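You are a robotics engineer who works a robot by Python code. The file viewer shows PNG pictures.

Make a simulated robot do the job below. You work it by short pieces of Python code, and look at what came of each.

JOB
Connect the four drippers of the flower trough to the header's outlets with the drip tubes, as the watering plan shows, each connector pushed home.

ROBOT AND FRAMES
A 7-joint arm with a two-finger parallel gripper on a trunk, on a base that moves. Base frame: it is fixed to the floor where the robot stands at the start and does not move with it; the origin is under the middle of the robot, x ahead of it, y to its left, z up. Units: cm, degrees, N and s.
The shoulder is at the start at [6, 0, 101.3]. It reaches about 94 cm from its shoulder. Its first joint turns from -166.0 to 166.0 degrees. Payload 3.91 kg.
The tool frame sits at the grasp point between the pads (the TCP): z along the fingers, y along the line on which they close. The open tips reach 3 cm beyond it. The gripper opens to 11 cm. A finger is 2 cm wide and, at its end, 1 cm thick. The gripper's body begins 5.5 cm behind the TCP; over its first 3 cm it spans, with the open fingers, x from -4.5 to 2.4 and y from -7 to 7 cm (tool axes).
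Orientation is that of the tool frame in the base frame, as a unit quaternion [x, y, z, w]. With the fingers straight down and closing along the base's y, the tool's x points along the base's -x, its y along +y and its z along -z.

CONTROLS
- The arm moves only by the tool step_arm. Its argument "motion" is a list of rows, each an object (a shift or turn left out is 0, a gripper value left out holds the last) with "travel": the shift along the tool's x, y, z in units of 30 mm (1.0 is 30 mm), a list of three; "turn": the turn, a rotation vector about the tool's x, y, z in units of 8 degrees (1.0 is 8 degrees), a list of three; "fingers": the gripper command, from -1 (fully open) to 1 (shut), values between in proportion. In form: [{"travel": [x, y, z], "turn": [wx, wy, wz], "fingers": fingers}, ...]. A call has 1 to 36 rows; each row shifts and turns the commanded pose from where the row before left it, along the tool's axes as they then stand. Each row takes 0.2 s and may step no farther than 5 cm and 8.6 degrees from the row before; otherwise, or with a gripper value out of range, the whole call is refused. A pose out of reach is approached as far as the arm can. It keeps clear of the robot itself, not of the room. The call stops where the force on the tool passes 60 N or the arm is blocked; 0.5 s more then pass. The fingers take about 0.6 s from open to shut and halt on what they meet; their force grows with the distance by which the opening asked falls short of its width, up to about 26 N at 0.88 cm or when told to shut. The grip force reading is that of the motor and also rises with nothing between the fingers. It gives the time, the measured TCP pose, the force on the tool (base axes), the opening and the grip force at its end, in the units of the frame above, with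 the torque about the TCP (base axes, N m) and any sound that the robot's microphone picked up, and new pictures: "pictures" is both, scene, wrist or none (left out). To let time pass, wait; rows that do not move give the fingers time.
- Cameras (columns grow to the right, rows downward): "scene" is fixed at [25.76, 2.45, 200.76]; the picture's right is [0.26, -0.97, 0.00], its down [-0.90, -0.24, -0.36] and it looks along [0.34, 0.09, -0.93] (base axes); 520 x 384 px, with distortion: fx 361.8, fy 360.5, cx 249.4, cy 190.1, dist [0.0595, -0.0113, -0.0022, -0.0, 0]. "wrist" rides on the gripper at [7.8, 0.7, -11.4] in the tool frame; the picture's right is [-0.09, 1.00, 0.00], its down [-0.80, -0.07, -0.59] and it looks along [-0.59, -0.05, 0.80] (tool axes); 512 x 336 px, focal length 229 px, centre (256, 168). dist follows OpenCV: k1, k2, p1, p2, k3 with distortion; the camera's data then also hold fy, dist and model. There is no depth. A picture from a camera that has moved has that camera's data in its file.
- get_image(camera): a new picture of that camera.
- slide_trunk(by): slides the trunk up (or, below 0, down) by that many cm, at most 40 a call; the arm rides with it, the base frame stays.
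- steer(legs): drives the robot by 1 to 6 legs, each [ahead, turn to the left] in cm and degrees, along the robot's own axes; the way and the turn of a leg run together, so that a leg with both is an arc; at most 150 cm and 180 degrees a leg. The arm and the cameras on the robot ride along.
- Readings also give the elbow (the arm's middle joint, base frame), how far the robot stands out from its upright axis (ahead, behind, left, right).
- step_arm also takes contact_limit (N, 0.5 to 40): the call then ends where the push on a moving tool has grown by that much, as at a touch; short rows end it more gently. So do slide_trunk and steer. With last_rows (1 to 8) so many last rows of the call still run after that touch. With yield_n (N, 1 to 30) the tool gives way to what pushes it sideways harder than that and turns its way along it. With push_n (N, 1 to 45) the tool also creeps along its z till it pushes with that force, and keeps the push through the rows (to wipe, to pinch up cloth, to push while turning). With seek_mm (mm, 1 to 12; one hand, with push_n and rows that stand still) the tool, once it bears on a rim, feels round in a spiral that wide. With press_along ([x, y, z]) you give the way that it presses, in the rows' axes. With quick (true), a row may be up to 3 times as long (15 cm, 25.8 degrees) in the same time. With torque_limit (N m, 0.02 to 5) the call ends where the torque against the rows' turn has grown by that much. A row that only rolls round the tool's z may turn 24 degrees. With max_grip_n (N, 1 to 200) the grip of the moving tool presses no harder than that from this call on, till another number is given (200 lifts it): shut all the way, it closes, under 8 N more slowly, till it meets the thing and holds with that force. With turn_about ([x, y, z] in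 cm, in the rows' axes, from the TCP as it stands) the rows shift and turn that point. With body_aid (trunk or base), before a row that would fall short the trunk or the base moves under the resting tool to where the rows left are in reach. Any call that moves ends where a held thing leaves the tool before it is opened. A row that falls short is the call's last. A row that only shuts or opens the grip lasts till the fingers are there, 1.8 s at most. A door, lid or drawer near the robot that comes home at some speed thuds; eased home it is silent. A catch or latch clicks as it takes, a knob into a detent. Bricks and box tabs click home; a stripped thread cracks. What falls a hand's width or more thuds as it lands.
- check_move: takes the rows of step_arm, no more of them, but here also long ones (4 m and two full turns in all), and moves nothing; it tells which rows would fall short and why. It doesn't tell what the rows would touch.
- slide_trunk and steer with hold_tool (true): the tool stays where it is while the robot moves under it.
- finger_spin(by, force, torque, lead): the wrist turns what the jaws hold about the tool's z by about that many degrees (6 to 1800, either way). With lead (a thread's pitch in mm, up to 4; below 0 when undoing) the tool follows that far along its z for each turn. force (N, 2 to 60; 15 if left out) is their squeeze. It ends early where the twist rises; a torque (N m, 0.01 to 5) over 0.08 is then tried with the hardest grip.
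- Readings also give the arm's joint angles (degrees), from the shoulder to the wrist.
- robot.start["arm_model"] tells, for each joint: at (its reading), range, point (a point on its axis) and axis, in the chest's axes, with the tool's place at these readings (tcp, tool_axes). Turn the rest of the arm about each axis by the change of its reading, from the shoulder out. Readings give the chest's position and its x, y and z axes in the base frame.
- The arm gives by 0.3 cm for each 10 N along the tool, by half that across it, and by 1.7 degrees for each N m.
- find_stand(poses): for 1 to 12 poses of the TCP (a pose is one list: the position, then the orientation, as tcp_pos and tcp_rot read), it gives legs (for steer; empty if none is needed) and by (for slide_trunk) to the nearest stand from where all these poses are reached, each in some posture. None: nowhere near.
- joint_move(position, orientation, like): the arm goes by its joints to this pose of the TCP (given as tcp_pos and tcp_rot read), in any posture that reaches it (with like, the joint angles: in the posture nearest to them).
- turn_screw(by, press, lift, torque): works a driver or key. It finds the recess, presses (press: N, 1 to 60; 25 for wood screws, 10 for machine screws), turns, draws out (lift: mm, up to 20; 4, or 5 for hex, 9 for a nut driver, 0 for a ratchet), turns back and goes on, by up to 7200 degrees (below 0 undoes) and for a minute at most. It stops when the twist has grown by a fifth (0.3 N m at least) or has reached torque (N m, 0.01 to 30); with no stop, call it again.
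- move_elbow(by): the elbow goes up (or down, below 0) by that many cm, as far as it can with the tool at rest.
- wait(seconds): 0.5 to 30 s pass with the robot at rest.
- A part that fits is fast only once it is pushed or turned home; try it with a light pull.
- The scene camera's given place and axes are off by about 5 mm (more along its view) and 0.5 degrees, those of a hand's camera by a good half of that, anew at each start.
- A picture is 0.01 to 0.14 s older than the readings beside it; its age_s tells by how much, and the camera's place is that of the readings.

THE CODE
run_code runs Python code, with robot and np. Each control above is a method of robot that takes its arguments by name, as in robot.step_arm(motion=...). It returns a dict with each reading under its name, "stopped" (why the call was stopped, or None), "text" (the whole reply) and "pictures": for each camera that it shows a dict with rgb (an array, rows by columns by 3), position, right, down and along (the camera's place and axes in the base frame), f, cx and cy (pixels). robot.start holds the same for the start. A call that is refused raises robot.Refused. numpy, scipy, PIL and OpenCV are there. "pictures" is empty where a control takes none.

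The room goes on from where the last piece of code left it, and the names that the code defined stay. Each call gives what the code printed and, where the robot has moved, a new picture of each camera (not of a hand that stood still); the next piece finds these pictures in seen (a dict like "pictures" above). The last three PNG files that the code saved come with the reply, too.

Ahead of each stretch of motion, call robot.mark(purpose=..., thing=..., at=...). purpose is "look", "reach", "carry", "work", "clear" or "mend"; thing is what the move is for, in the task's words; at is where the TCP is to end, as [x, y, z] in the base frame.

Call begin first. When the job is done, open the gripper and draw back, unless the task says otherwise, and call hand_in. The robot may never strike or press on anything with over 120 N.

Request:
begin()

```text
The code runs in /workdir/runs/start0.
t: 0.0
tcp_pos: [30.0, 28.22, 113.75]
tcp_rot: [-0.001, 1.0, -0.001, 0.0]
wrist_force: [0.6, -0.1, -0.8]
wrist_torque: [0.0, -0.01, 0.0]
gripper_width: 11.0
gripper_force: 0.0
joint angles: [-49.0, -2.4, 0.5, 107.0, 0.0, 75.3, 49.5]
elbow: [7.29, 1.6, 139.44]
trunk travel left (down, up): [-45.8, 15.2]
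robot x, y, heading: [0.07, -0.01, -0.1]
stands out: [35.5, 25.0, 35.2, 25.8]
chest position: [0.0, 0.09, 101.31]
chest axes: [[1.0, 0.0, 0.0], [0.0, 1.0, -0.0001], [0.0, 0.0001, 1.0]]
at 0 s; pictures: scene, wrist
```

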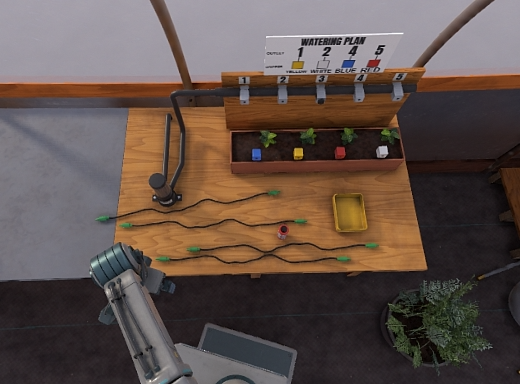

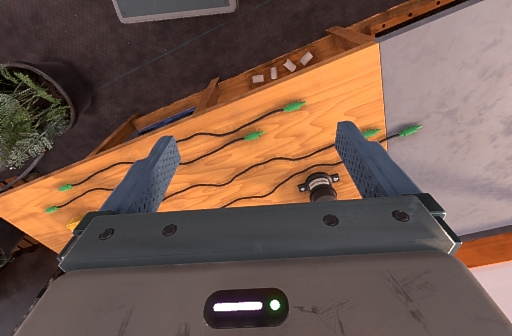

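```python
from PIL import Image
import cv2
print(robot.start.keys())
print(robot.start['text'])
print(robot.start['arm_model'])
P=robot.start['pictures']
for k,v in P.items():
    print(k,{a:b for a,b in v.items() if a!='rgb'})
def crop(img,box,s,name):
    im=Image.fromarray(img).crop(box); im=im.resize((int(im.width*s),int(im.height*s)),Image.BICUBIC); im.save(name)
sc=P['scene']['rgb']
crop(sc,(205,20,435,185),6,'a.png')
crop(sc,(85,160,435,290),4,'b.png')
crop(P['wrist']['rgb'],(0,0,512,336),3,'c.png')
```

```text
dict_keys(['stopped', 'text', 't', 'tcp_pos', 'tcp_rot', 'wrist_force', 'wrist_torque', 'gripper_width', 'gripper_force', 'joint angles', 'elbow', 'trunk travel left (down, up)', 'robot x, y, heading', 'stands out', 'chest position', 'chest axes', 'pictures', 'arm_model'])
t: 0.0
tcp_pos: [30.0, 28.22, 113.75]
tcp_rot: [-0.001, 1.0, -0.001, 0.0]
wrist_force: [0.6, -0.1, -0.8]
wrist_torque: [0.0, -0.01, 0.0]
gripper_width: 11.0
gripper_force: 0.0
joint angles: [-49.0, -2.4, 0.5, 107.0, 0.0, 75.3, 49.5]
elbow: [7.29, 1.6, 139.44]
trunk travel left (down, up): [-45.8, 15.2]
robot x, y, heading: [0.07, -0.01, -0.1]
stands out: [35.5, 25.0, 35.2, 25.8]
chest position: [0.0, 0.09, 101.31]
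chest axes: [[1.0, 0.0, 0.0], [0.0, 1.0, -0.0001], [0.0, 0.0001, 1.0]]
{'at': [-49.01, -2.36, 0.52, 107.01, 0.02, 75.35, 49.52], 'range': [[-164.0, 164.0], [-84.0, 118.0], [-147.0, 147.0], [2.0, 147.0], [-164.0, 164.0], [-115.0, 115.0], [-172.0, 172.0]], 'point': [[6.0, -0.01, -15.99], [6.0, -0.01, 0.01], [5.69, -0.37, 11.4], [7.42, 1.67, 38.13], [15.08, 10.64, 38.96], [30.02, 28.16, 32.94], [30.02, 28.16, 25.94]], 'axis': [[0.0, 0.0001, -1.0], [-0.7548, 0.6559, 0.0001], [-0.0271, -0.0313, 0.9991], [-0.7607, 0.6491, -0.0003], [0.628, 0.736, -0.2528], [-0.7607, 0.6491, 0.0], [0.0001, 0.0001, -1.0]], 'slides': [False, False, False, False, False, False, False], 'tcp': [30.03, 28.16, 12.44], 'tool_axes': [[-1.0, 0.0, -0.0001], [0.0, 1.0, 0.0001], [0.0001, 0.0001, -1.0]]}
scene {'position': array([ 25.76,   2.45, 200.76]), 'right': array([ 0.2597, -0.9657,  0.    ]), 'down': array([-0.9025, -0.2427, -0.3559]), 'along': array([ 0.3437,  0.0924, -0.9345]), 'f': 361.8, 'cx': 249.4, 'cy': 190.1, 'fy': 360.5, 'dist': array([ 0.0595, -0.0113, -0.0022, -0.    ,  0.    ]), 'model': 'radial', 'age_s': 0.018}
wrist {'position': array([ 22.2 ,  28.89, 125.2 ]), 'right': array([ 8.660e-02,  9.962e-01, -5.000e-04]), 'down': array([ 0.801 , -0.0693,  0.5946]), 'along': array([ 0.5923, -0.0519, -0.804 ]), 'f': 229.2, 'cx': 256.0, 'cy': 168.0, 'age_s': 0.036}
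at 0 s; pictures: a.png, b.png, c.png
```

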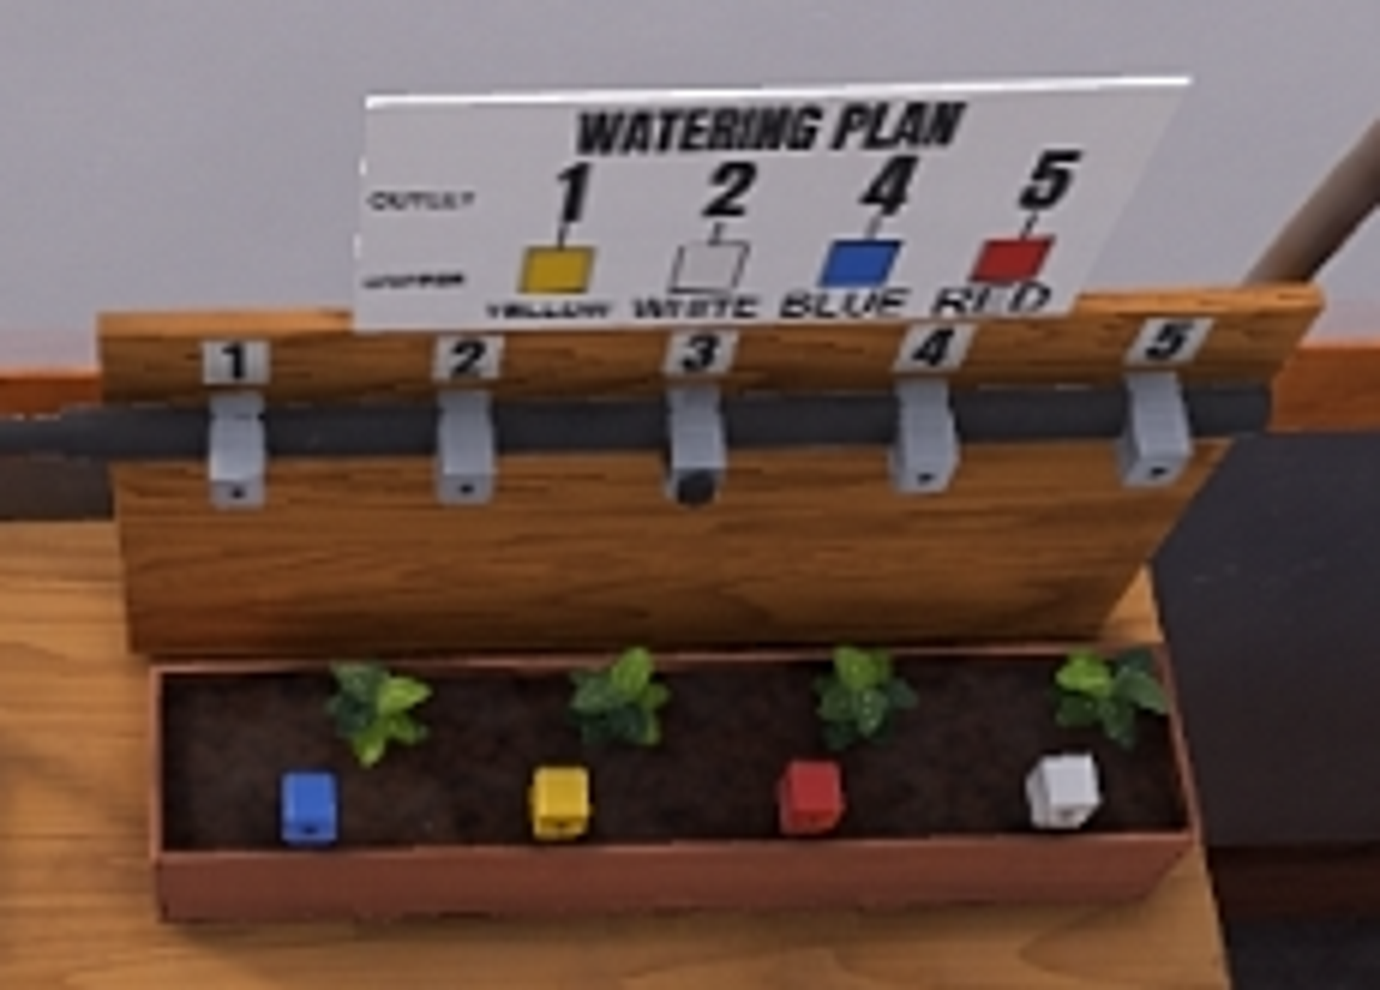

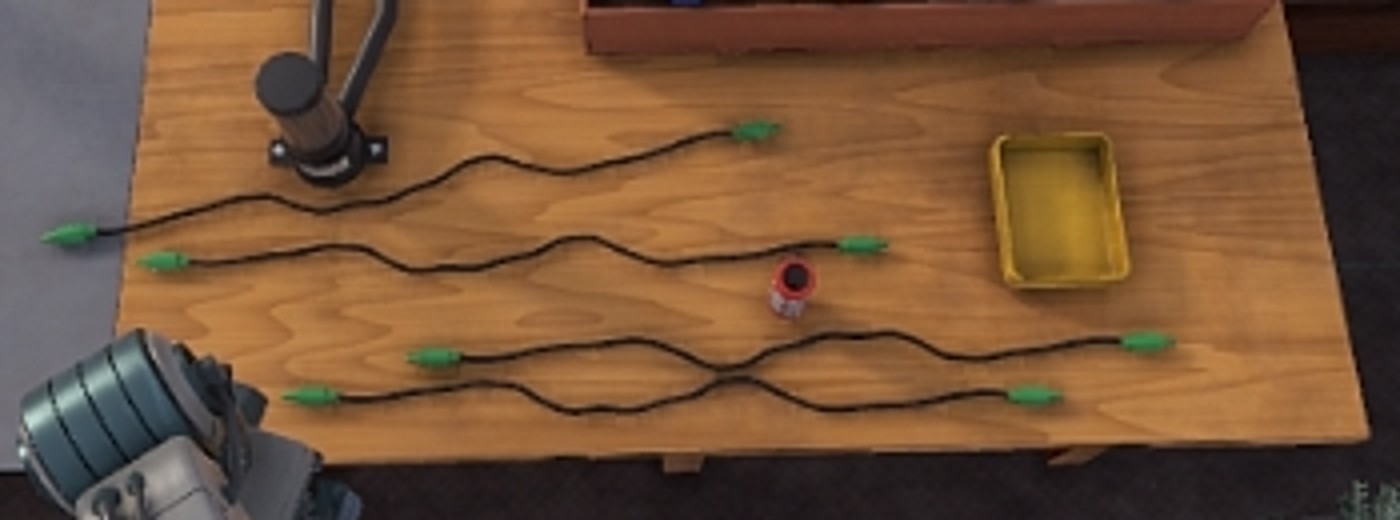

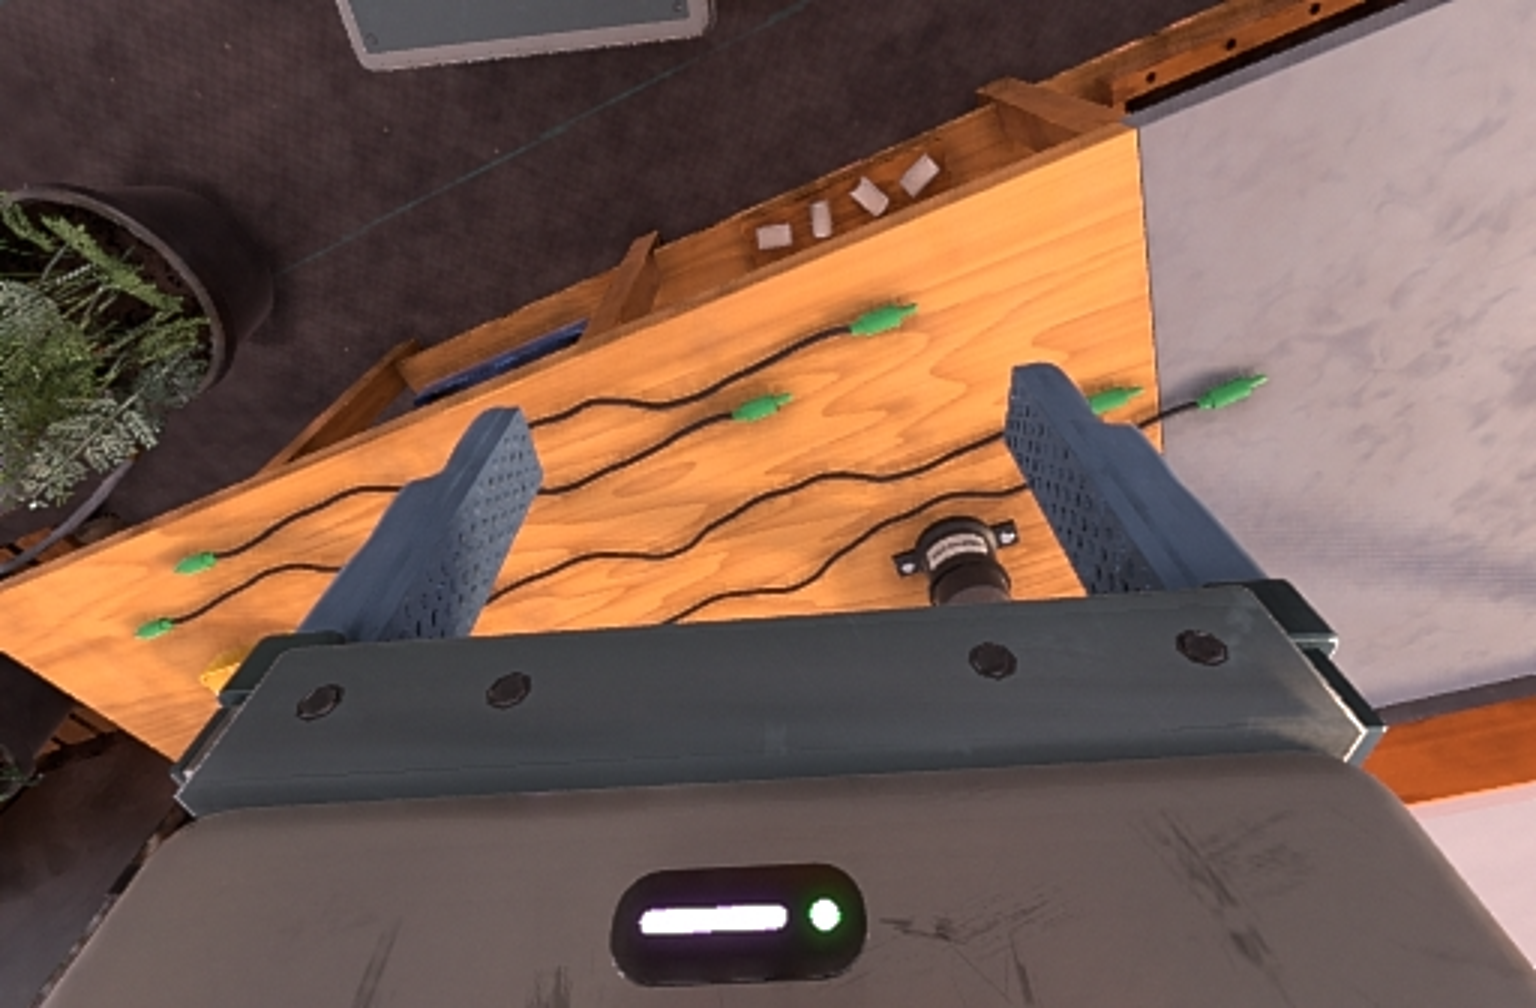

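```python
from scipy.spatial.transform import Rotation as Rot, Slerp
np.set_printoptions(precision=2,suppress=True)
def camR(c): return np.array([c['right'],c['down'],c['along']]).T
def camK(c): return np.array([[c['f'],0,c['cx']],[0,c.get('fy',c['f']),c['cy']],[0,0,1.]])
def ray(c,uv):
    d=np.array(c.get('dist',np.zeros(5)),float)
    p=cv2.undistortPoints(np.array([[uv]],float),camK(c),d)[0,0]
    v=camR(c)@np.array([p[0],p[1],1]); return np.array(c['position'],float),v/np.linalg.norm(v)
def proj(c,X):
    X=np.atleast_2d(np.array(X,float)); q=(X-np.array(c['position']))@camR(c)
    d=np.array(c.get('dist',np.zeros(5)),float)
    return cv2.projectPoints(q,np.zeros(3),np.zeros(3),camK(c),d)[0][:,0]
def onz(c,uv,z):
    o,v=ray(c,uv); return o+v*(z-o[2])/v[2]
def tri(obs):
    A=np.zeros((3,3));b=np.zeros(3)
    for c,uv in obs:
        o,v=ray(c,uv);M=np.eye(3)-np.outer(v,v);A+=M;b+=M@o
    X=np.linalg.solve(A,b)
    return X,[np.round(proj(c,X)[0]-uv,1) for c,uv in obs]
def avg(cam,n=8):
    ims=[]
    for i in range(n):
        r=robot.get_image(camera=cam); c=r['pictures'][cam]; ims.append(c['rgb'].astype(float))
    c=dict(c); c['rgb']=np.clip(np.mean(ims,0)+.5,0,255).astype(np.uint8); return c
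S0=avg('scene'); W0=avg('wrist')
def greens(c,mn=8):
    im=c['rgb'].astype(float); m=((im[...,1]>im[...,0]*1.2+8)&(im[...,1]>im[...,2]*1.15)&(im[...,1]>70)).astype(np.uint8)
    n,l,st,ce=cv2.connectedComponentsWithStats(m)
    return [(np.round(ce[i],1),st[i]) for i in range(1,n) if st[i,4]>mn]
for g in greens(S0,20): print(g)
print()
for g in greens(W0,20): print(g)
print(robot.get_image(camera='scene')['text'])
crop(S0['rgb'],(205,60,435,185),6,'a.png')
```

```text
(array([273.1, 192.1]), array([269, 191,   9,   3,  22], dtype=int32))
(array([102.3, 218. ]), array([ 97, 216,  12,   5,  48], dtype=int32))
(array([299.5, 221. ]), array([295, 220,  10,   3,  26], dtype=int32))
(array([126.2, 225. ]), array([122, 224,   9,   3,  24], dtype=int32))
(array([370.3, 245. ]), array([366, 244,  10,   3,  27], dtype=int32))
(array([193.4, 249. ]), array([189, 248,  10,   3,  25], dtype=int32))
(array([163. , 258.6]), array([158, 257,  11,   4,  32], dtype=int32))
(array([342.8, 258.6]), array([338, 257,  11,   4,  34], dtype=int32))

(array([292.6, 106.3]), array([284, 102,  19,   9,  89], dtype=int32))
(array([408.8, 130.3]), array([399, 125,  22,  11, 116], dtype=int32))
(array([369.1, 132.8]), array([363, 130,  14,   7,  62], dtype=int32))
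(array([252.5, 135.4]), array([245, 132,  17,   8,  67], dtype=int32))
(array([ 65.2, 187.3]), array([ 60, 185,  11,   6,  42], dtype=int32))
(array([ 51.3, 208.9]), array([ 47, 207,  10,   5,  33], dtype=int32))
taken
at 0 s; pictures: a.png
```

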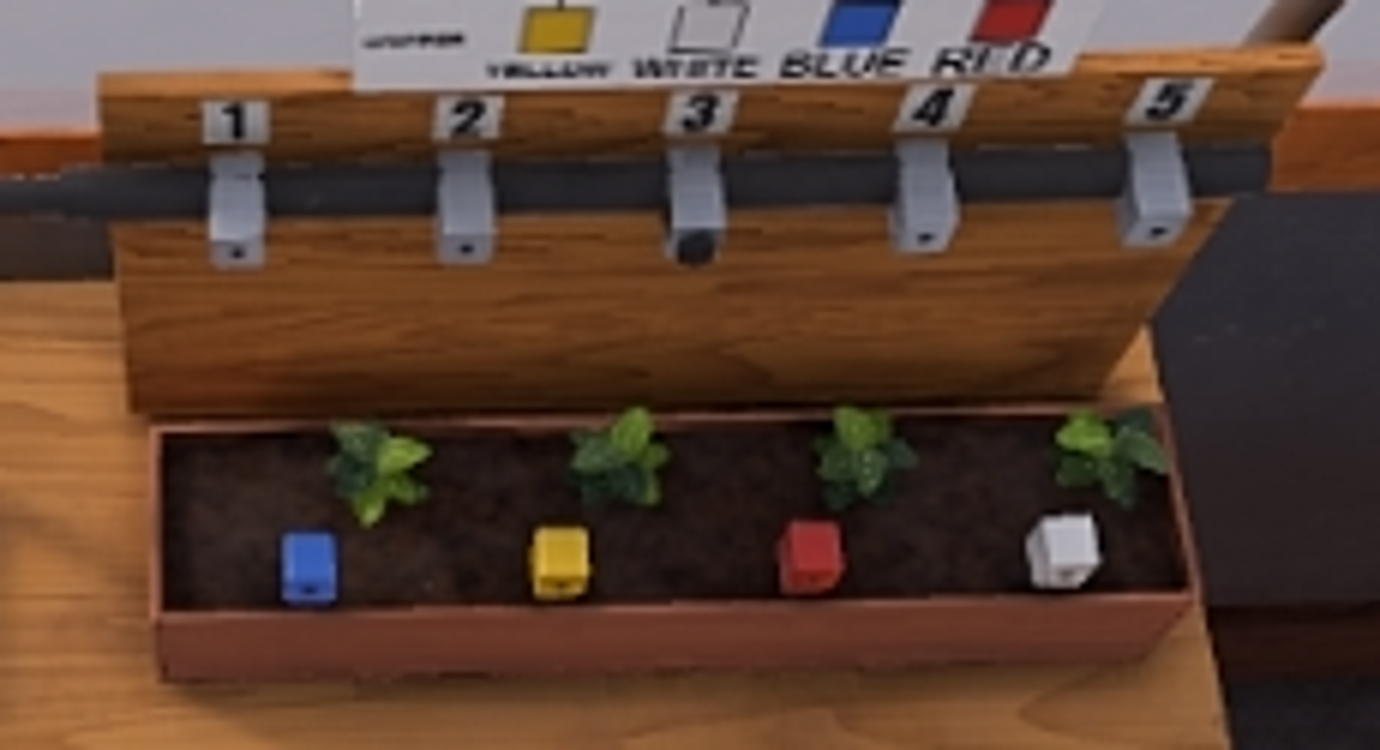

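```python
pairs={'A_L':((163,258.6),(292.6,106.3)),'A_R':((342.8,258.6),(65.2,187.3)),'B_L':((193.4,249),(252.5,135.4)),'B_R':((370.3,245),(51.3,208.9)),'C_L':((126.2,225),(369.1,132.8)),'D_L':((102.3,218),(408.8,130.3))}
for k,(a,b) in pairs.items(): print(k,tri([(S0,a),(W0,b)]))
crop(S0['rgb'],(85,180,260,290),8,'a.png')
crop(S0['rgb'],(255,170,430,290),8,'b.png')
crop(W0['rgb'],(230,90,430,160),7,'c.png')
```

```text
A_L (array([38.54, 34.24, 85.  ]), [array([0.3, 0.2]), array([0.5, 0.3])])
A_R (array([ 54.47, -20.94,  83.05]), [array([-0.6, -1.9]), array([-2.3, -1.8])])
B_L (array([44.15, 26.21, 84.24]), [array([-0.1, -0.1]), array([-0.2, -0.2])])
B_R (array([ 61.18, -28.74,  83.22]), [array([-0.7, -1.9]), array([-2.2, -1.6])])
C_L (array([46.31, 50.32, 83.02]), [array([0.6, 0.1]), array([ 1.1, -0.1])])
D_L (array([46.83, 59.09, 82.15]), [array([ 1.3, -0.1]), array([ 2.3, -0.6])])
at 0 s; pictures: a.png, b.png, c.png
```

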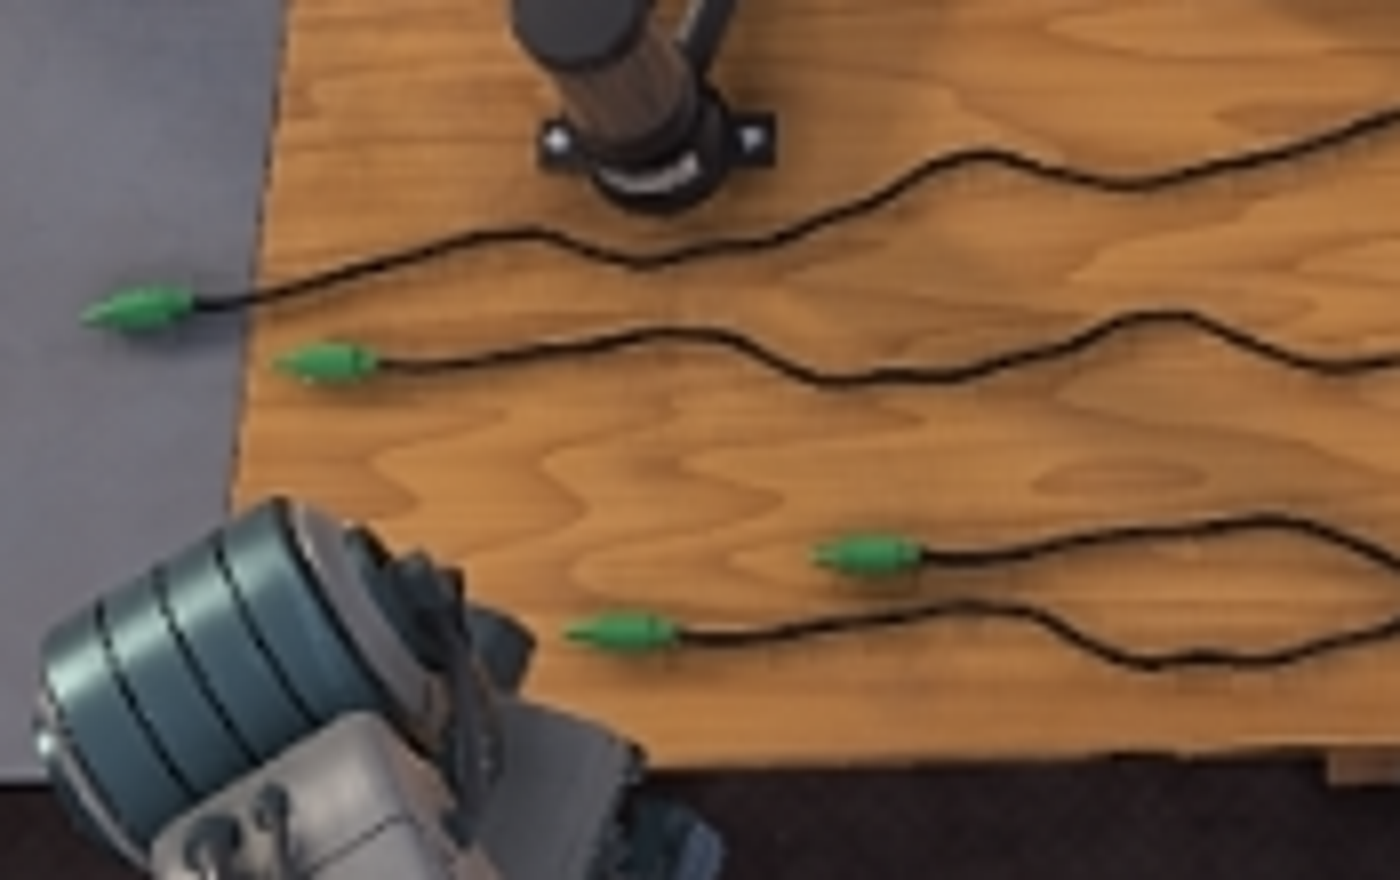

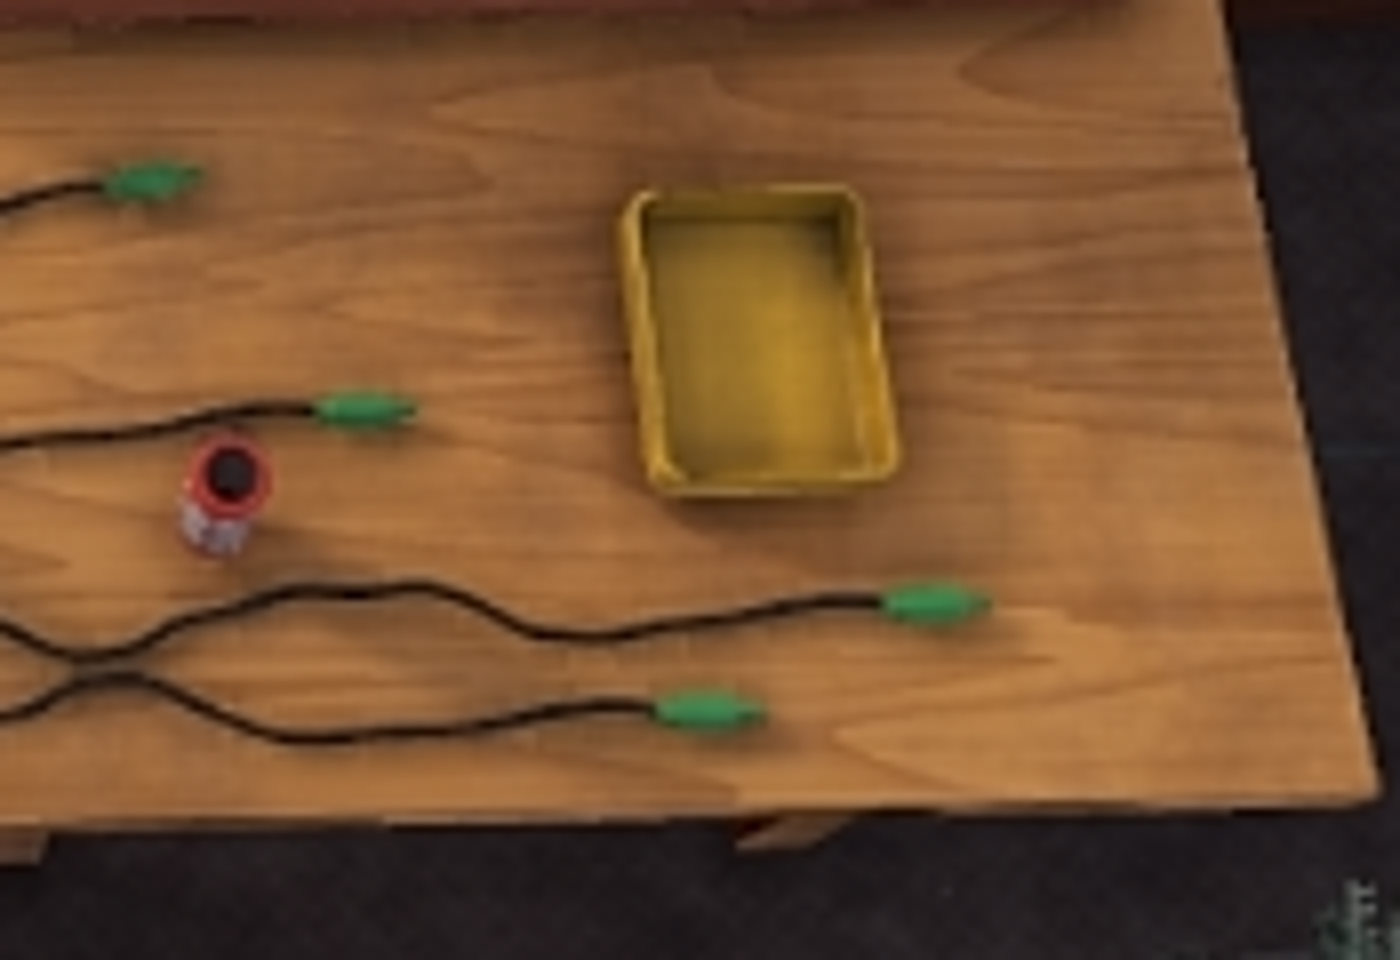

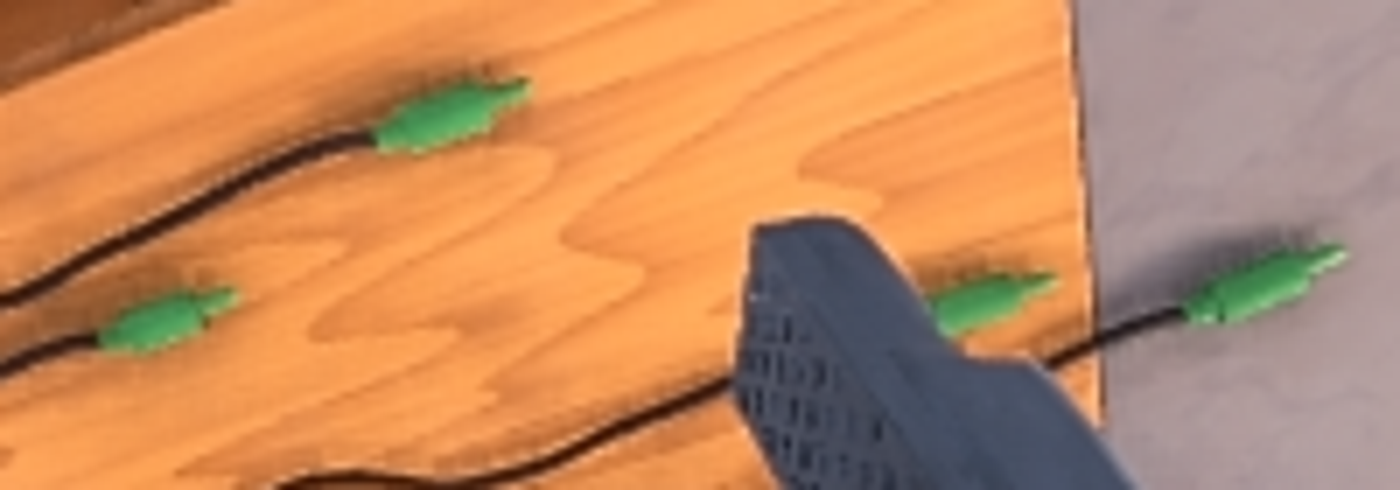

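```python
ZT=83.0
def P8(x,y,ox,oy,s): return (ox+x/s-0.5,oy+y/s-0.5)
e1=onz(S0,P8(700,763,85,180,8),ZT); e2=onz(S0,P8(1378,792,255,170,8),ZT)
print(e1,e2, np.degrees(np.arctan2(-(e1-e2)[0],(e1-e2)[1])))
th=np.arctan2(-(e1-e2)[0],(e1-e2)[1])
U=np.array([np.cos(th),np.sin(th),0]);V=np.array([-np.sin(th),np.cos(th),0]);Z=np.array([0,0,1.])
def B(p): return np.array([p@U,p@V,p[2]])
def W(u,v,z): return u*U+v*V+z*Z
def onu(c,uv,u):
    o,v=ray(c,uv); return o+v*(u-o@U)/(v@U)
print('edge',B(e1),B(e2))
q=lambda x,y:P8(x,y,205,60,6)
tb1=onz(S0,q(163,681),ZT);tb2=onz(S0,q(1150,660),ZT);print('trough bottom',B(tb1),B(tb2))
print('trough top',B(onu(S0,q(153,614),tb1@U)),B(onu(S0,q(1197,600),tb2@U)))
bb=onz(S0,q(132,412),ZT);print('board',B(bb),B(onu(S0,q(102,92),bb@U)),B(onu(S0,q(1322,65),bb@U)))
for z in (90,91,92,93): print(z,B(onz(S0,q(153,614),z)),B(onz(S0,q(1197,600),z)),B(onz(S0,q(153,424),z)))
for n,p in dict(blue=(311,589),yel=(562,584),red=(813,579),wh=(1066,574)).items():
    print(n,[B(onz(S0,q(*p),z)) for z in (94,96,98)])
for n,p in dict(o1=(237,252),o2=(466,248),o4=(926,237),o5=(1158,231)).items():
    print(n,[B(onz(S0,q(*p),z)) for z in (105,108,111)])
conn={}
for k,uv in dict(DR=(273.1,192.1),DL=(102.3,218),CR=(299.5,221),CL=(126.2,225),BR=(370.3,245),BL=(193.4,249),AL=(163,258.6),AR=(342.8,258.6)).items():
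    conn[k]=onz(S0,uv,ZT+.6); print(k,B(conn[k]))
print('bottle',B(onz(S0,P8(213,525,255,170,8),ZT)),[B(onz(S0,P8(230,472,255,170,8),z)) for z in (88,90,92)])
print('tray',B(onz(S0,P8(650,490,255,170,8),ZT+3)),B(onz(S0,P8(855,190,255,170,8),ZT+3)))
print('pump',B(onz(S0,P8(655,140,85,180,8),ZT)),[B(onz(S0,(157,181),z)) for z in (95,98,101)])
```

```text
[34.67 30.35 83.  ] [ 57.81 -47.2   83.  ] 16.6193941852834
edge [41.9  19.17 83.  ] [ 41.9  -61.76  83.  ]
trough bottom [76.9  -0.14 83.  ] [ 76.55 -58.18  83.  ]
trough top [76.9  -0.02 92.25] [ 76.55 -57.65  91.14]
board [95.15  1.58 83.  ] [ 95.15   1.23 113.13] [ 95.15 -58.26 112.39]
90 [77.97  0.09 90.  ] [ 77.08 -58.2   90.  ] [90.17 -0.03 90.  ]
91 [77.49  0.04 91.  ] [ 76.61 -57.72  91.  ] [89.58 -0.07 91.  ]
92 [77.02 -0.01 92.  ] [ 76.14 -57.24  92.  ] [89.   -0.12 92.  ]
93 [76.54 -0.05 93.  ] [ 75.68 -56.76  93.  ] [88.41 -0.16 93.  ]
blue [array([77.34, -8.71, 94.  ]), array([76.37, -8.64, 96.  ]), array([75.39, -8.57, 98.  ])]
yel [array([ 77.25, -22.38,  94.  ]), array([ 76.28, -22.05,  96.  ]), array([ 75.31, -21.72,  98.  ])]
red [array([ 77.14, -35.99,  94.  ]), array([ 76.17, -35.41,  96.  ]), array([ 75.2 , -34.83,  98.  ])]
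wh [array([ 77.  , -49.59,  94.  ]), array([ 76.03, -48.76,  96.  ]), array([ 75.06, -47.92,  98.  ])]
o1 [array([ 91.44,  -5.15, 105.  ]), array([ 89.37,  -5.15, 108.  ]), array([ 87.3 ,  -5.14, 111.  ])]
o2 [array([ 91.34, -17.02, 105.  ]), array([ 89.28, -16.64, 108.  ]), array([ 87.21, -16.27, 111.  ])]
o4 [array([ 91.19, -40.76, 105.  ]), array([ 89.13, -39.64, 108.  ]), array([ 87.06, -38.52, 111.  ])]
o5 [array([ 91.07, -52.59, 105.  ]), array([ 89.02, -51.1 , 108.  ]), array([ 86.96, -49.61, 111.  ])]
DR [ 69.02 -14.41  83.6 ]
DL [61.29 43.07 83.6 ]
CR [ 58.4  -22.73  83.6 ]
CL [58.63 34.99 83.6 ]
BR [ 49.7  -45.04  83.6 ]
BL [49.89 12.54 83.6 ]
AL [47.06 22.19 83.6 ]
AR [ 45.49 -35.62  83.6 ]
bottle [ 53.86 -16.35  83.  ] [array([ 54.81, -16.67,  88.  ]), array([ 54.29, -16.47,  90.  ]), array([ 53.76, -16.26,  92.  ])]
tray [ 54.14 -33.83  86.  ] [ 66.88 -43.84  86.  ]
pump [68.43 22.43 83.  ] [array([69.5 , 22.85, 95.  ]), array([68.25, 22.06, 98.  ]), array([ 67.  ,  21.27, 101.  ])]
at 0 s; pictures: none, as the robot has not moved
```

```python
r0=robot.start
Rt=Rot.from_quat(r0['tcp_rot']).as_matrix(); pt=np.array(r0['tcp_pos'])
CT=dict(position=Rt.T@(W0['position']-pt),right=Rt.T@W0['right'],down=Rt.T@W0['down'],along=Rt.T@W0['along'],f=W0['f'],cx=256,cy=168)
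print(CT)
def onax(c,uv,ax,val):
    o,v=ray(c,uv); return o+v*(val-o[ax])/v[ax]
for p in [(518,408),(543,472),(538,495),(468,636),(385,638)]: print('L',onax(CT,P8(*p,0,0,3),1,-5.5))
for p in [(1014,367),(1004,435),(1010,455),(1086,594),(1160,590)]: print('R',onax(CT,P8(*p,0,0,3),1,5.5))
for p in [(285,648),(1245,587)]: print('rail',onax(CT,P8(*p,0,0,3),2,-5.5))
print('base corners',tri([(S0,(297,350)),(W0,P8(365,70,0,0,3))]),tri([(S0,(206,322)),(W0,P8(712,35,0,0,3))]))
crop(W0['rgb'],(90,110,200,225),8,'a.png')
crop(S0['rgb'],(130,250,440,384),4,'b.png')
crop(W0['rgb'],(80,0,400,170),4,'c.png')
```

```text
{'position': array([  7.8 ,   0.66, -11.45]), 'right': array([-0.09,  1.  , -0.  ]), 'down': array([-0.8 , -0.07, -0.59]), 'along': array([-0.59, -0.05,  0.8 ]), 'f': 229.2, 'cx': 256, 'cy': 168}
L [ 1.02 -5.5   2.06]
L [-0.79 -5.5   2.21]
L [-0.99 -5.5   1.55]
L [-0.86 -5.5  -2.96]
L [ 0.9  -5.5  -4.61]
R [0.75 5.5  2.63]
R [-1.04  5.5   2.7 ]
R [-1.24  5.5   2.11]
R [-1.15  5.5  -2.61]
R [ 0.71  5.5  -4.46]
rail [ 1.73 -6.04 -5.5 ]
rail [ 1.72  5.77 -5.5 ]
base corners (array([ 23.85, -19.39,  29.59]), [array([ 0.2, -2.8]), array([-1.8, -3.7])]) (array([24.19, 21.78, 30.19]), [array([ 0.2, -2.3]), array([-1. , -3.2])])
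at 0 s; pictures: a.png, b.png, c.png
```

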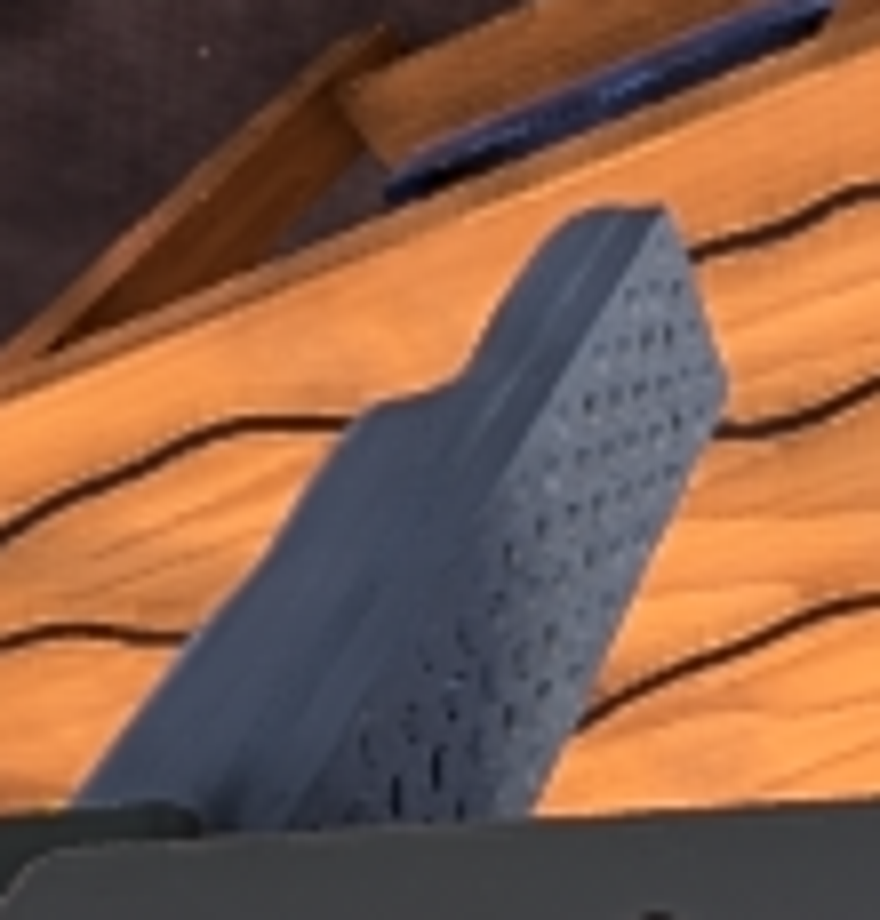

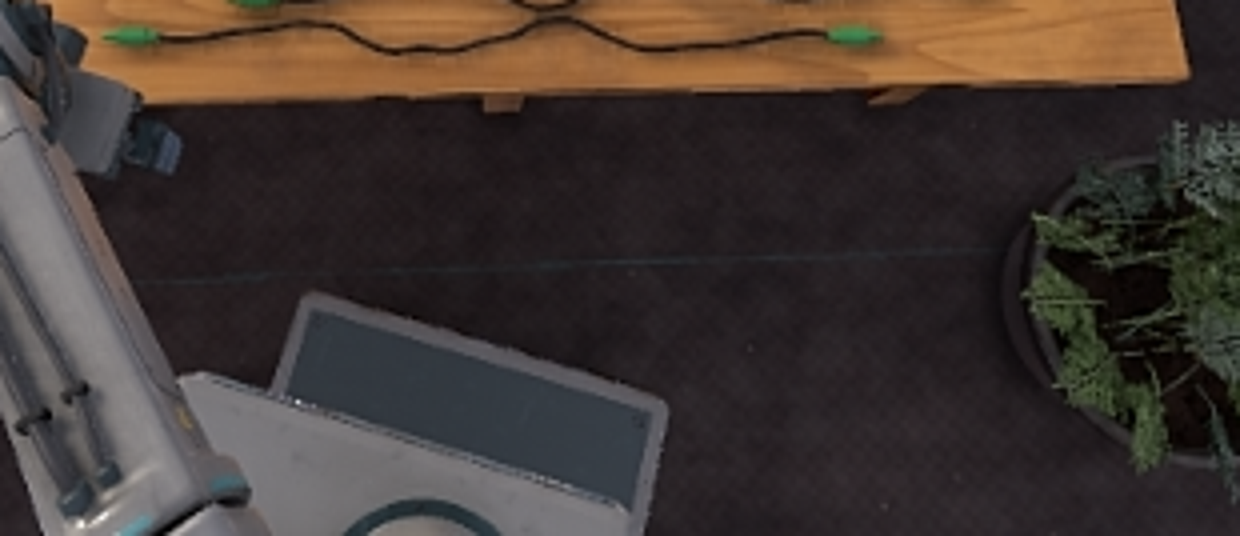

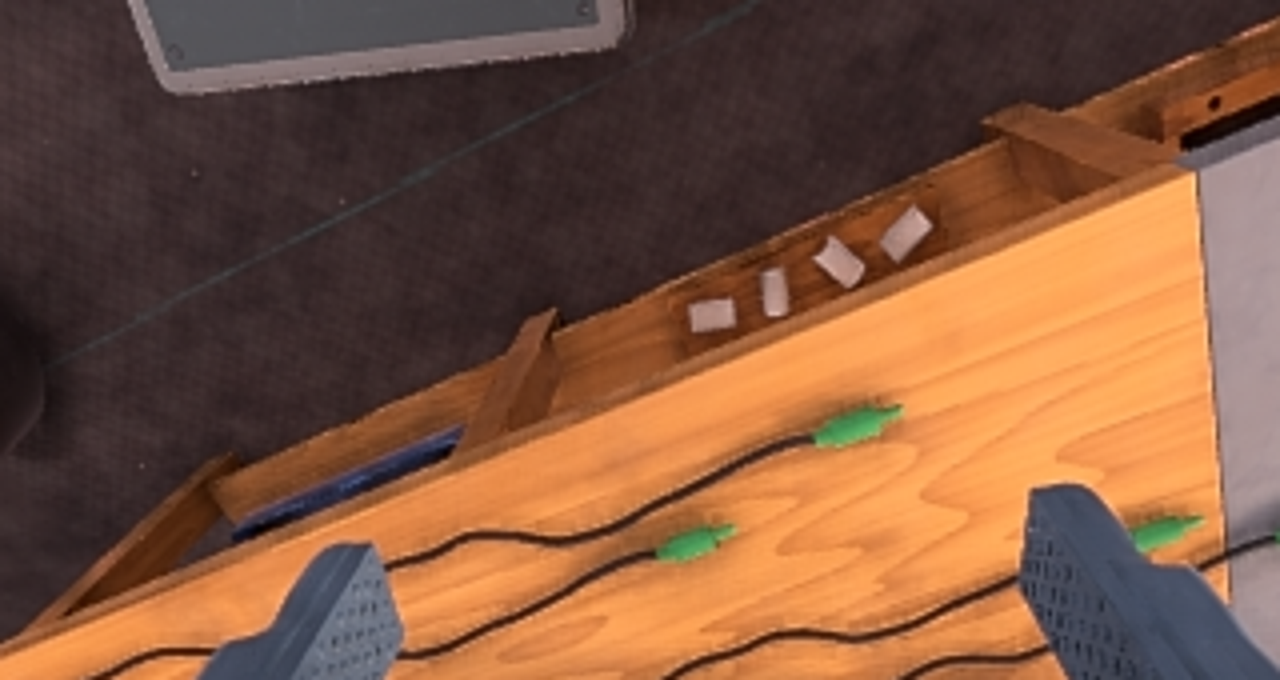

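```python
print('legs scene',B(onz(S0,P8(485,112,130,250,4),0)),B(onz(S0,P8(520,112,130,250,4),0)),B(onz(S0,P8(870,104,130,250,4),0)))
print('legs wrist',B(onz(W0,P8(553,308,80,0,4),0)),B(onz(W0,P8(232,452,80,0,4),0)),B(onz(W0,P8(985,120,80,0,4),0)))
print('shelf',[B(onz(W0,P8(750,245,80,0,4),z)) for z in (0,5,10,15)])
print('pot',[B(onz(S0,(381,322),z)) for z in (0,30)])
print('chest',[ (onz(S0,P8(185,372,130,250,4),z),onz(S0,P8(632,508,130,250,4),z)) for z in (70,80,85)])
am=robot.start['arm_model']; q0=np.array(am['at']); AX=np.array(am['axis']); PT=np.array(am['point']); RG=np.array(am['range'])
def fk(q):
    p=np.array(am['tcp']);R=np.array(am['tool_axes']).T
    for i in range(6,-1,-1):
        M=Rot.from_rotvec(AX[i]/np.linalg.norm(AX[i])*np.radians(q[i]-q0[i])).as_matrix()
        p=M@(p-PT[i])+PT[i];R=M@R
    return p,R
for j4 in (2,12,30,45,140,147):
    qq=q0.copy();qq[3]=j4;p,R=fk(qq);print(j4,np.linalg.norm(p-20.5*R[:,2]-PT[1]))
def toolR(yaw,tilt,roll=0):
    # yaw: connector direction in bench frame (deg, 0 = toward header); fingers lean forward by tilt
    a=th+np.radians(yaw); d=np.array([np.cos(a),np.sin(a),0]); l=np.cross(Z,d); t=np.radians(tilt)
    z=d*np.sin(t)-Z*np.cos(t); R=np.array([np.cross(l,z),l,z]).T
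    return Rot.from_rotvec(d*np.radians(roll)).as_matrix()@R
def pose(b,yaw,tilt):
    R=toolR(yaw,tilt);return list(W(*b)-2.3*R[:,2])+list(Rot.from_matrix(R).as_quat())
for tl in (15,20,25):
    ps=[pose((69,-14.4,83.6),-90,tl),pose((61,42,83.6),90,tl),pose((45.5,-35.6,83.6),-90,tl),pose((47,22,83.6),90,tl),pose((88.5,-5,108),0,tl),pose((88.5,-51.5,108),0,tl),pose((76,-49.5,94.5),0,tl)]
    r=robot.find_stand(poses=[[float(x) for x in p] for p in ps]);print(tl,r['text'])
```

```text
legs scene [50.88 -6.46  0.  ] [ 50.75 -11.2    0.  ] [ 50.67 -58.58   0.  ]
legs wrist [52.72 -9.49  0.  ] [ 53.51 -61.67   0.  ] [52.44 47.42  0.  ]
shelf [array([55.04, 17.14,  0.  ]), array([54.02, 17.31,  5.  ]), array([53.01, 17.48, 10.  ]), array([51.99, 17.64, 15.  ])]
pot [array([ 26.9 , -72.89,   0.  ]), array([ 26.67, -62.74,  30.  ])]
chest [(array([15.31, 24.81, 70.  ]), array([ 15.17, -13.01,  70.  ])), (array([16.11, 23.1 , 80.  ]), array([ 15.98, -11.83,  80.  ])), (array([16.51, 22.25, 85.  ]), array([ 16.38, -11.24,  85.  ]))]
2 73.12256760135672
12 73.39224523396194
30 72.4737490544872
45 70.34521352859535
140 32.189973506802524
147 28.12366986518301
15 legs: None
by: None
20 legs: None
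by: None
25 legs: None
by: None
at 0 s; pictures: scene, wrist
```

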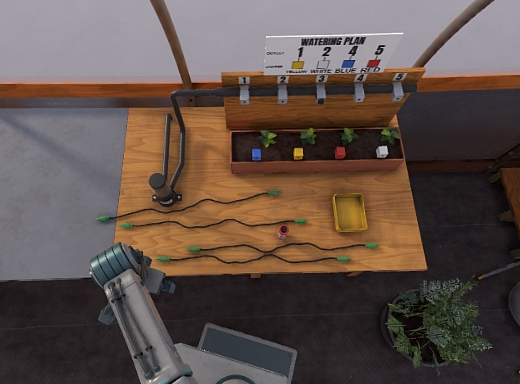

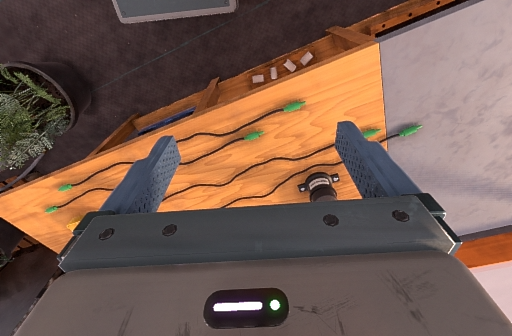

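```python
from scipy.optimize import fsolve, least_squares
def sim(legs):
    p=np.zeros(2);h=-th;mx=[0,0]
    for s,a in legs:
        for i in range(200):
            h+=np.radians(a)/400;p=p+s/200*np.array([np.cos(h),np.sin(h)]);h+=np.radians(a)/400
            for j,cs in enumerate([[(16.5,22.3),(16.5,-22.3),(-20,22.3)],[(25,22),(25,-22),(-25,22)]]):
                for c in cs: mx[j]=max(mx[j],p[0]+c[0]*np.cos(h)-c[1]*np.sin(h))
    return p,mx
mk=lambda x:[[x[0]*np.radians(x[1]),-x[1]],[x[0]*np.radians(x[1]+16.6),x[1]+16.6]]
x=fsolve(lambda x:sim(mk(x))[0]-np.array([13.5,-21.5]),[10,80]);legs=[[round(float(a),1),round(float(b),1)] for a,b in mk(x)];print(legs,sim(legs))
assert sim(legs)[1][0]<39 and sim(legs)[1][1]<46
robot.mark(purpose='reach',thing='stand before the flower trough and header',at=[float(v) for v in W(43.5,6.7,126.7)])
r=robot.steer(legs=legs);print(r['text'])
r=robot.slide_trunk(by=13);print(r['text'])
last=r
print(B(np.array(r['chest position'])),B(np.array(r['tcp_pos'])))
```

```text
[[13.3, -91.3], [15.7, 107.9]] (array([ 13.48, -21.47]), [np.float64(35.101915306816935), np.float64(41.97686667593793)])
t: 9.1
tcp_pos: [38.85, 19.46, 113.79]
tcp_rot: [-0.154, 0.988, 0.0, 0.0]
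wrist_force: [0.6, 0.7, 0.2]
wrist_torque: [-0.01, 0.0, 0.01]
gripper_width: 11.0
gripper_force: 0.0
joint angles: [-49.0, -2.4, 0.6, 107.1, 0.0, 75.3, 49.6]
elbow: [25.8, -12.85, 139.27]
trunk travel left (down, up): [-45.8, 15.2]
robot x, y, heading: [18.86, -16.41, 17.8]
stands out: [35.4, 25.8, 35.2, 25.8]
chest position: [18.91, -16.58, 101.4]
chest axes: [[0.9526, 0.3041, 0.0001], [-0.3041, 0.9526, -0.0002], [-0.0001, 0.0001, 1.0]]
cut short: leg 2
t: 11.2
tcp_pos: [38.77, 19.37, 126.74]
tcp_rot: [-0.154, 0.988, 0.0, 0.0]
wrist_force: [0.5, -0.2, 0.1]
wrist_torque: [0.01, -0.01, 0.01]
gripper_width: 11.0
gripper_force: 0.0
joint angles: [-49.4, -2.4, 0.3, 107.3, 0.0, 75.1, 49.7]
elbow: [25.44, -12.72, 152.49]
trunk travel left (down, up): [-58.8, 2.2]
robot x, y, heading: [18.86, -16.41, 17.7]
stands out: [35.4, 25.8, 35.2, 25.8]
chest position: [18.8, -16.59, 114.27]
chest axes: [[0.953, 0.3031, 0.0], [-0.3031, 0.953, -0.0001], [0.0, 0.0001, 1.0]]
[ 13.27 -21.27 114.27] [ 42.69   7.47 126.74]
at 11 s; pictures: scene, wrist
```

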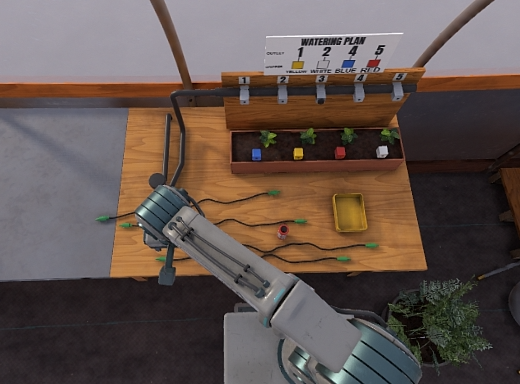

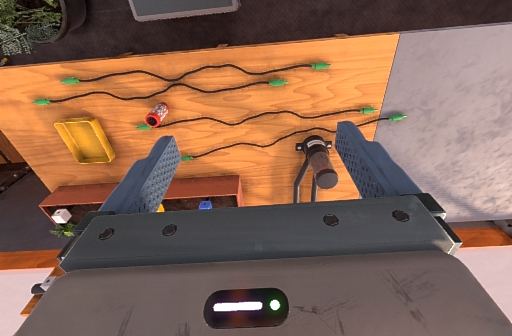

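```python
W1=avg('wrist'); W1['tcp']=(np.array(last['tcp_pos']),Rot.from_quat(last['tcp_rot']).as_matrix()); W0['tcp']=(pt,Rt)
G=greens(W1,10)
for k in conn:
    p=proj(W1,conn[k])[0]; g=min(G,key=lambda g:np.linalg.norm(g[0]-p))[0]
    s=proj(S0,conn[k])[0]
    X,e=tri([(S0,s),(W1,g)]);print(k,p,g,B(X),e)
    kk=k[0]+'_'+k[1]
    if kk in pairs: X,e=tri([(W0,pairs[kk][1]),(W1,g)]);print('    ww',B(X),e)
crop(W1['rgb'],(20,90,250,250),6,'a.png')
crop(W1['rgb'],(250,50,420,210),6,'b.png')
```

```text
DR [186.23 154.61] [185.6 157.7] [ 68.45 -14.1   85.71] [array([-0.5, -0.6]), array([-0.7, -0.7])]
DL [402.61 115.65] [395.8 116.9] [62.92 44.23 79.79] [array([ 1.4, -1.3]), array([ 2.1, -1.7])]
    ww [63.34 43.8  79.94] [array([-0.4, -0.1]), array([0.3, 0.1])]
CR [144.08 121.97] [143.4 126.7] [ 58.24 -22.24  85.78] [array([-0.6, -1.3]), array([-1.1, -1.7])]
CL [372.39 107.72] [366.7 110.2] [59.49 35.   82.02] [array([ 1.7, -1.2]), array([ 2.5, -1.6])]
    ww [61.12 35.81 79.41] [array([-0.5, -0.2]), array([0.3, 0.2])]
BR [39.83 94.47] [ 42.  101.5] [ 50.29 -44.65  84.55] [array([-0.6, -2.4]), array([-2.1, -3.3])]
    ww [ 51.94 -47.58  81.58] [array([0.2, 0.1]), array([-0.2, -0.2])]
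BL [281.23  77.71] [276.8  82.2] [47.39 10.74 95.46] [array([0.1, 0.1]), array([0.1, 0.1])]
    ww [51.7  11.72 80.53] [array([0., 0.]), array([-0. , -0.1])]
AL [325.19  61.17] [319.4  65.6] [44.81 18.61 96.22] [array([ 2.3, -0.4]), array([ 3.9, -0.8])]
    ww [48.62 21.76 80.4 ] [array([0.1, 0.1]), array([-0.1, -0.1])]
AR [67.93 73.1 ] [70.5 80.3] [ 46.16 -35.44  84.14] [array([-0.4, -2.4]), array([-1.8, -3.5])]
    ww [ 47.44 -37.46  81.67] [array([0.1, 0.1]), array([-0.1, -0.2])]
at 11 s; pictures: a.png, b.png
```

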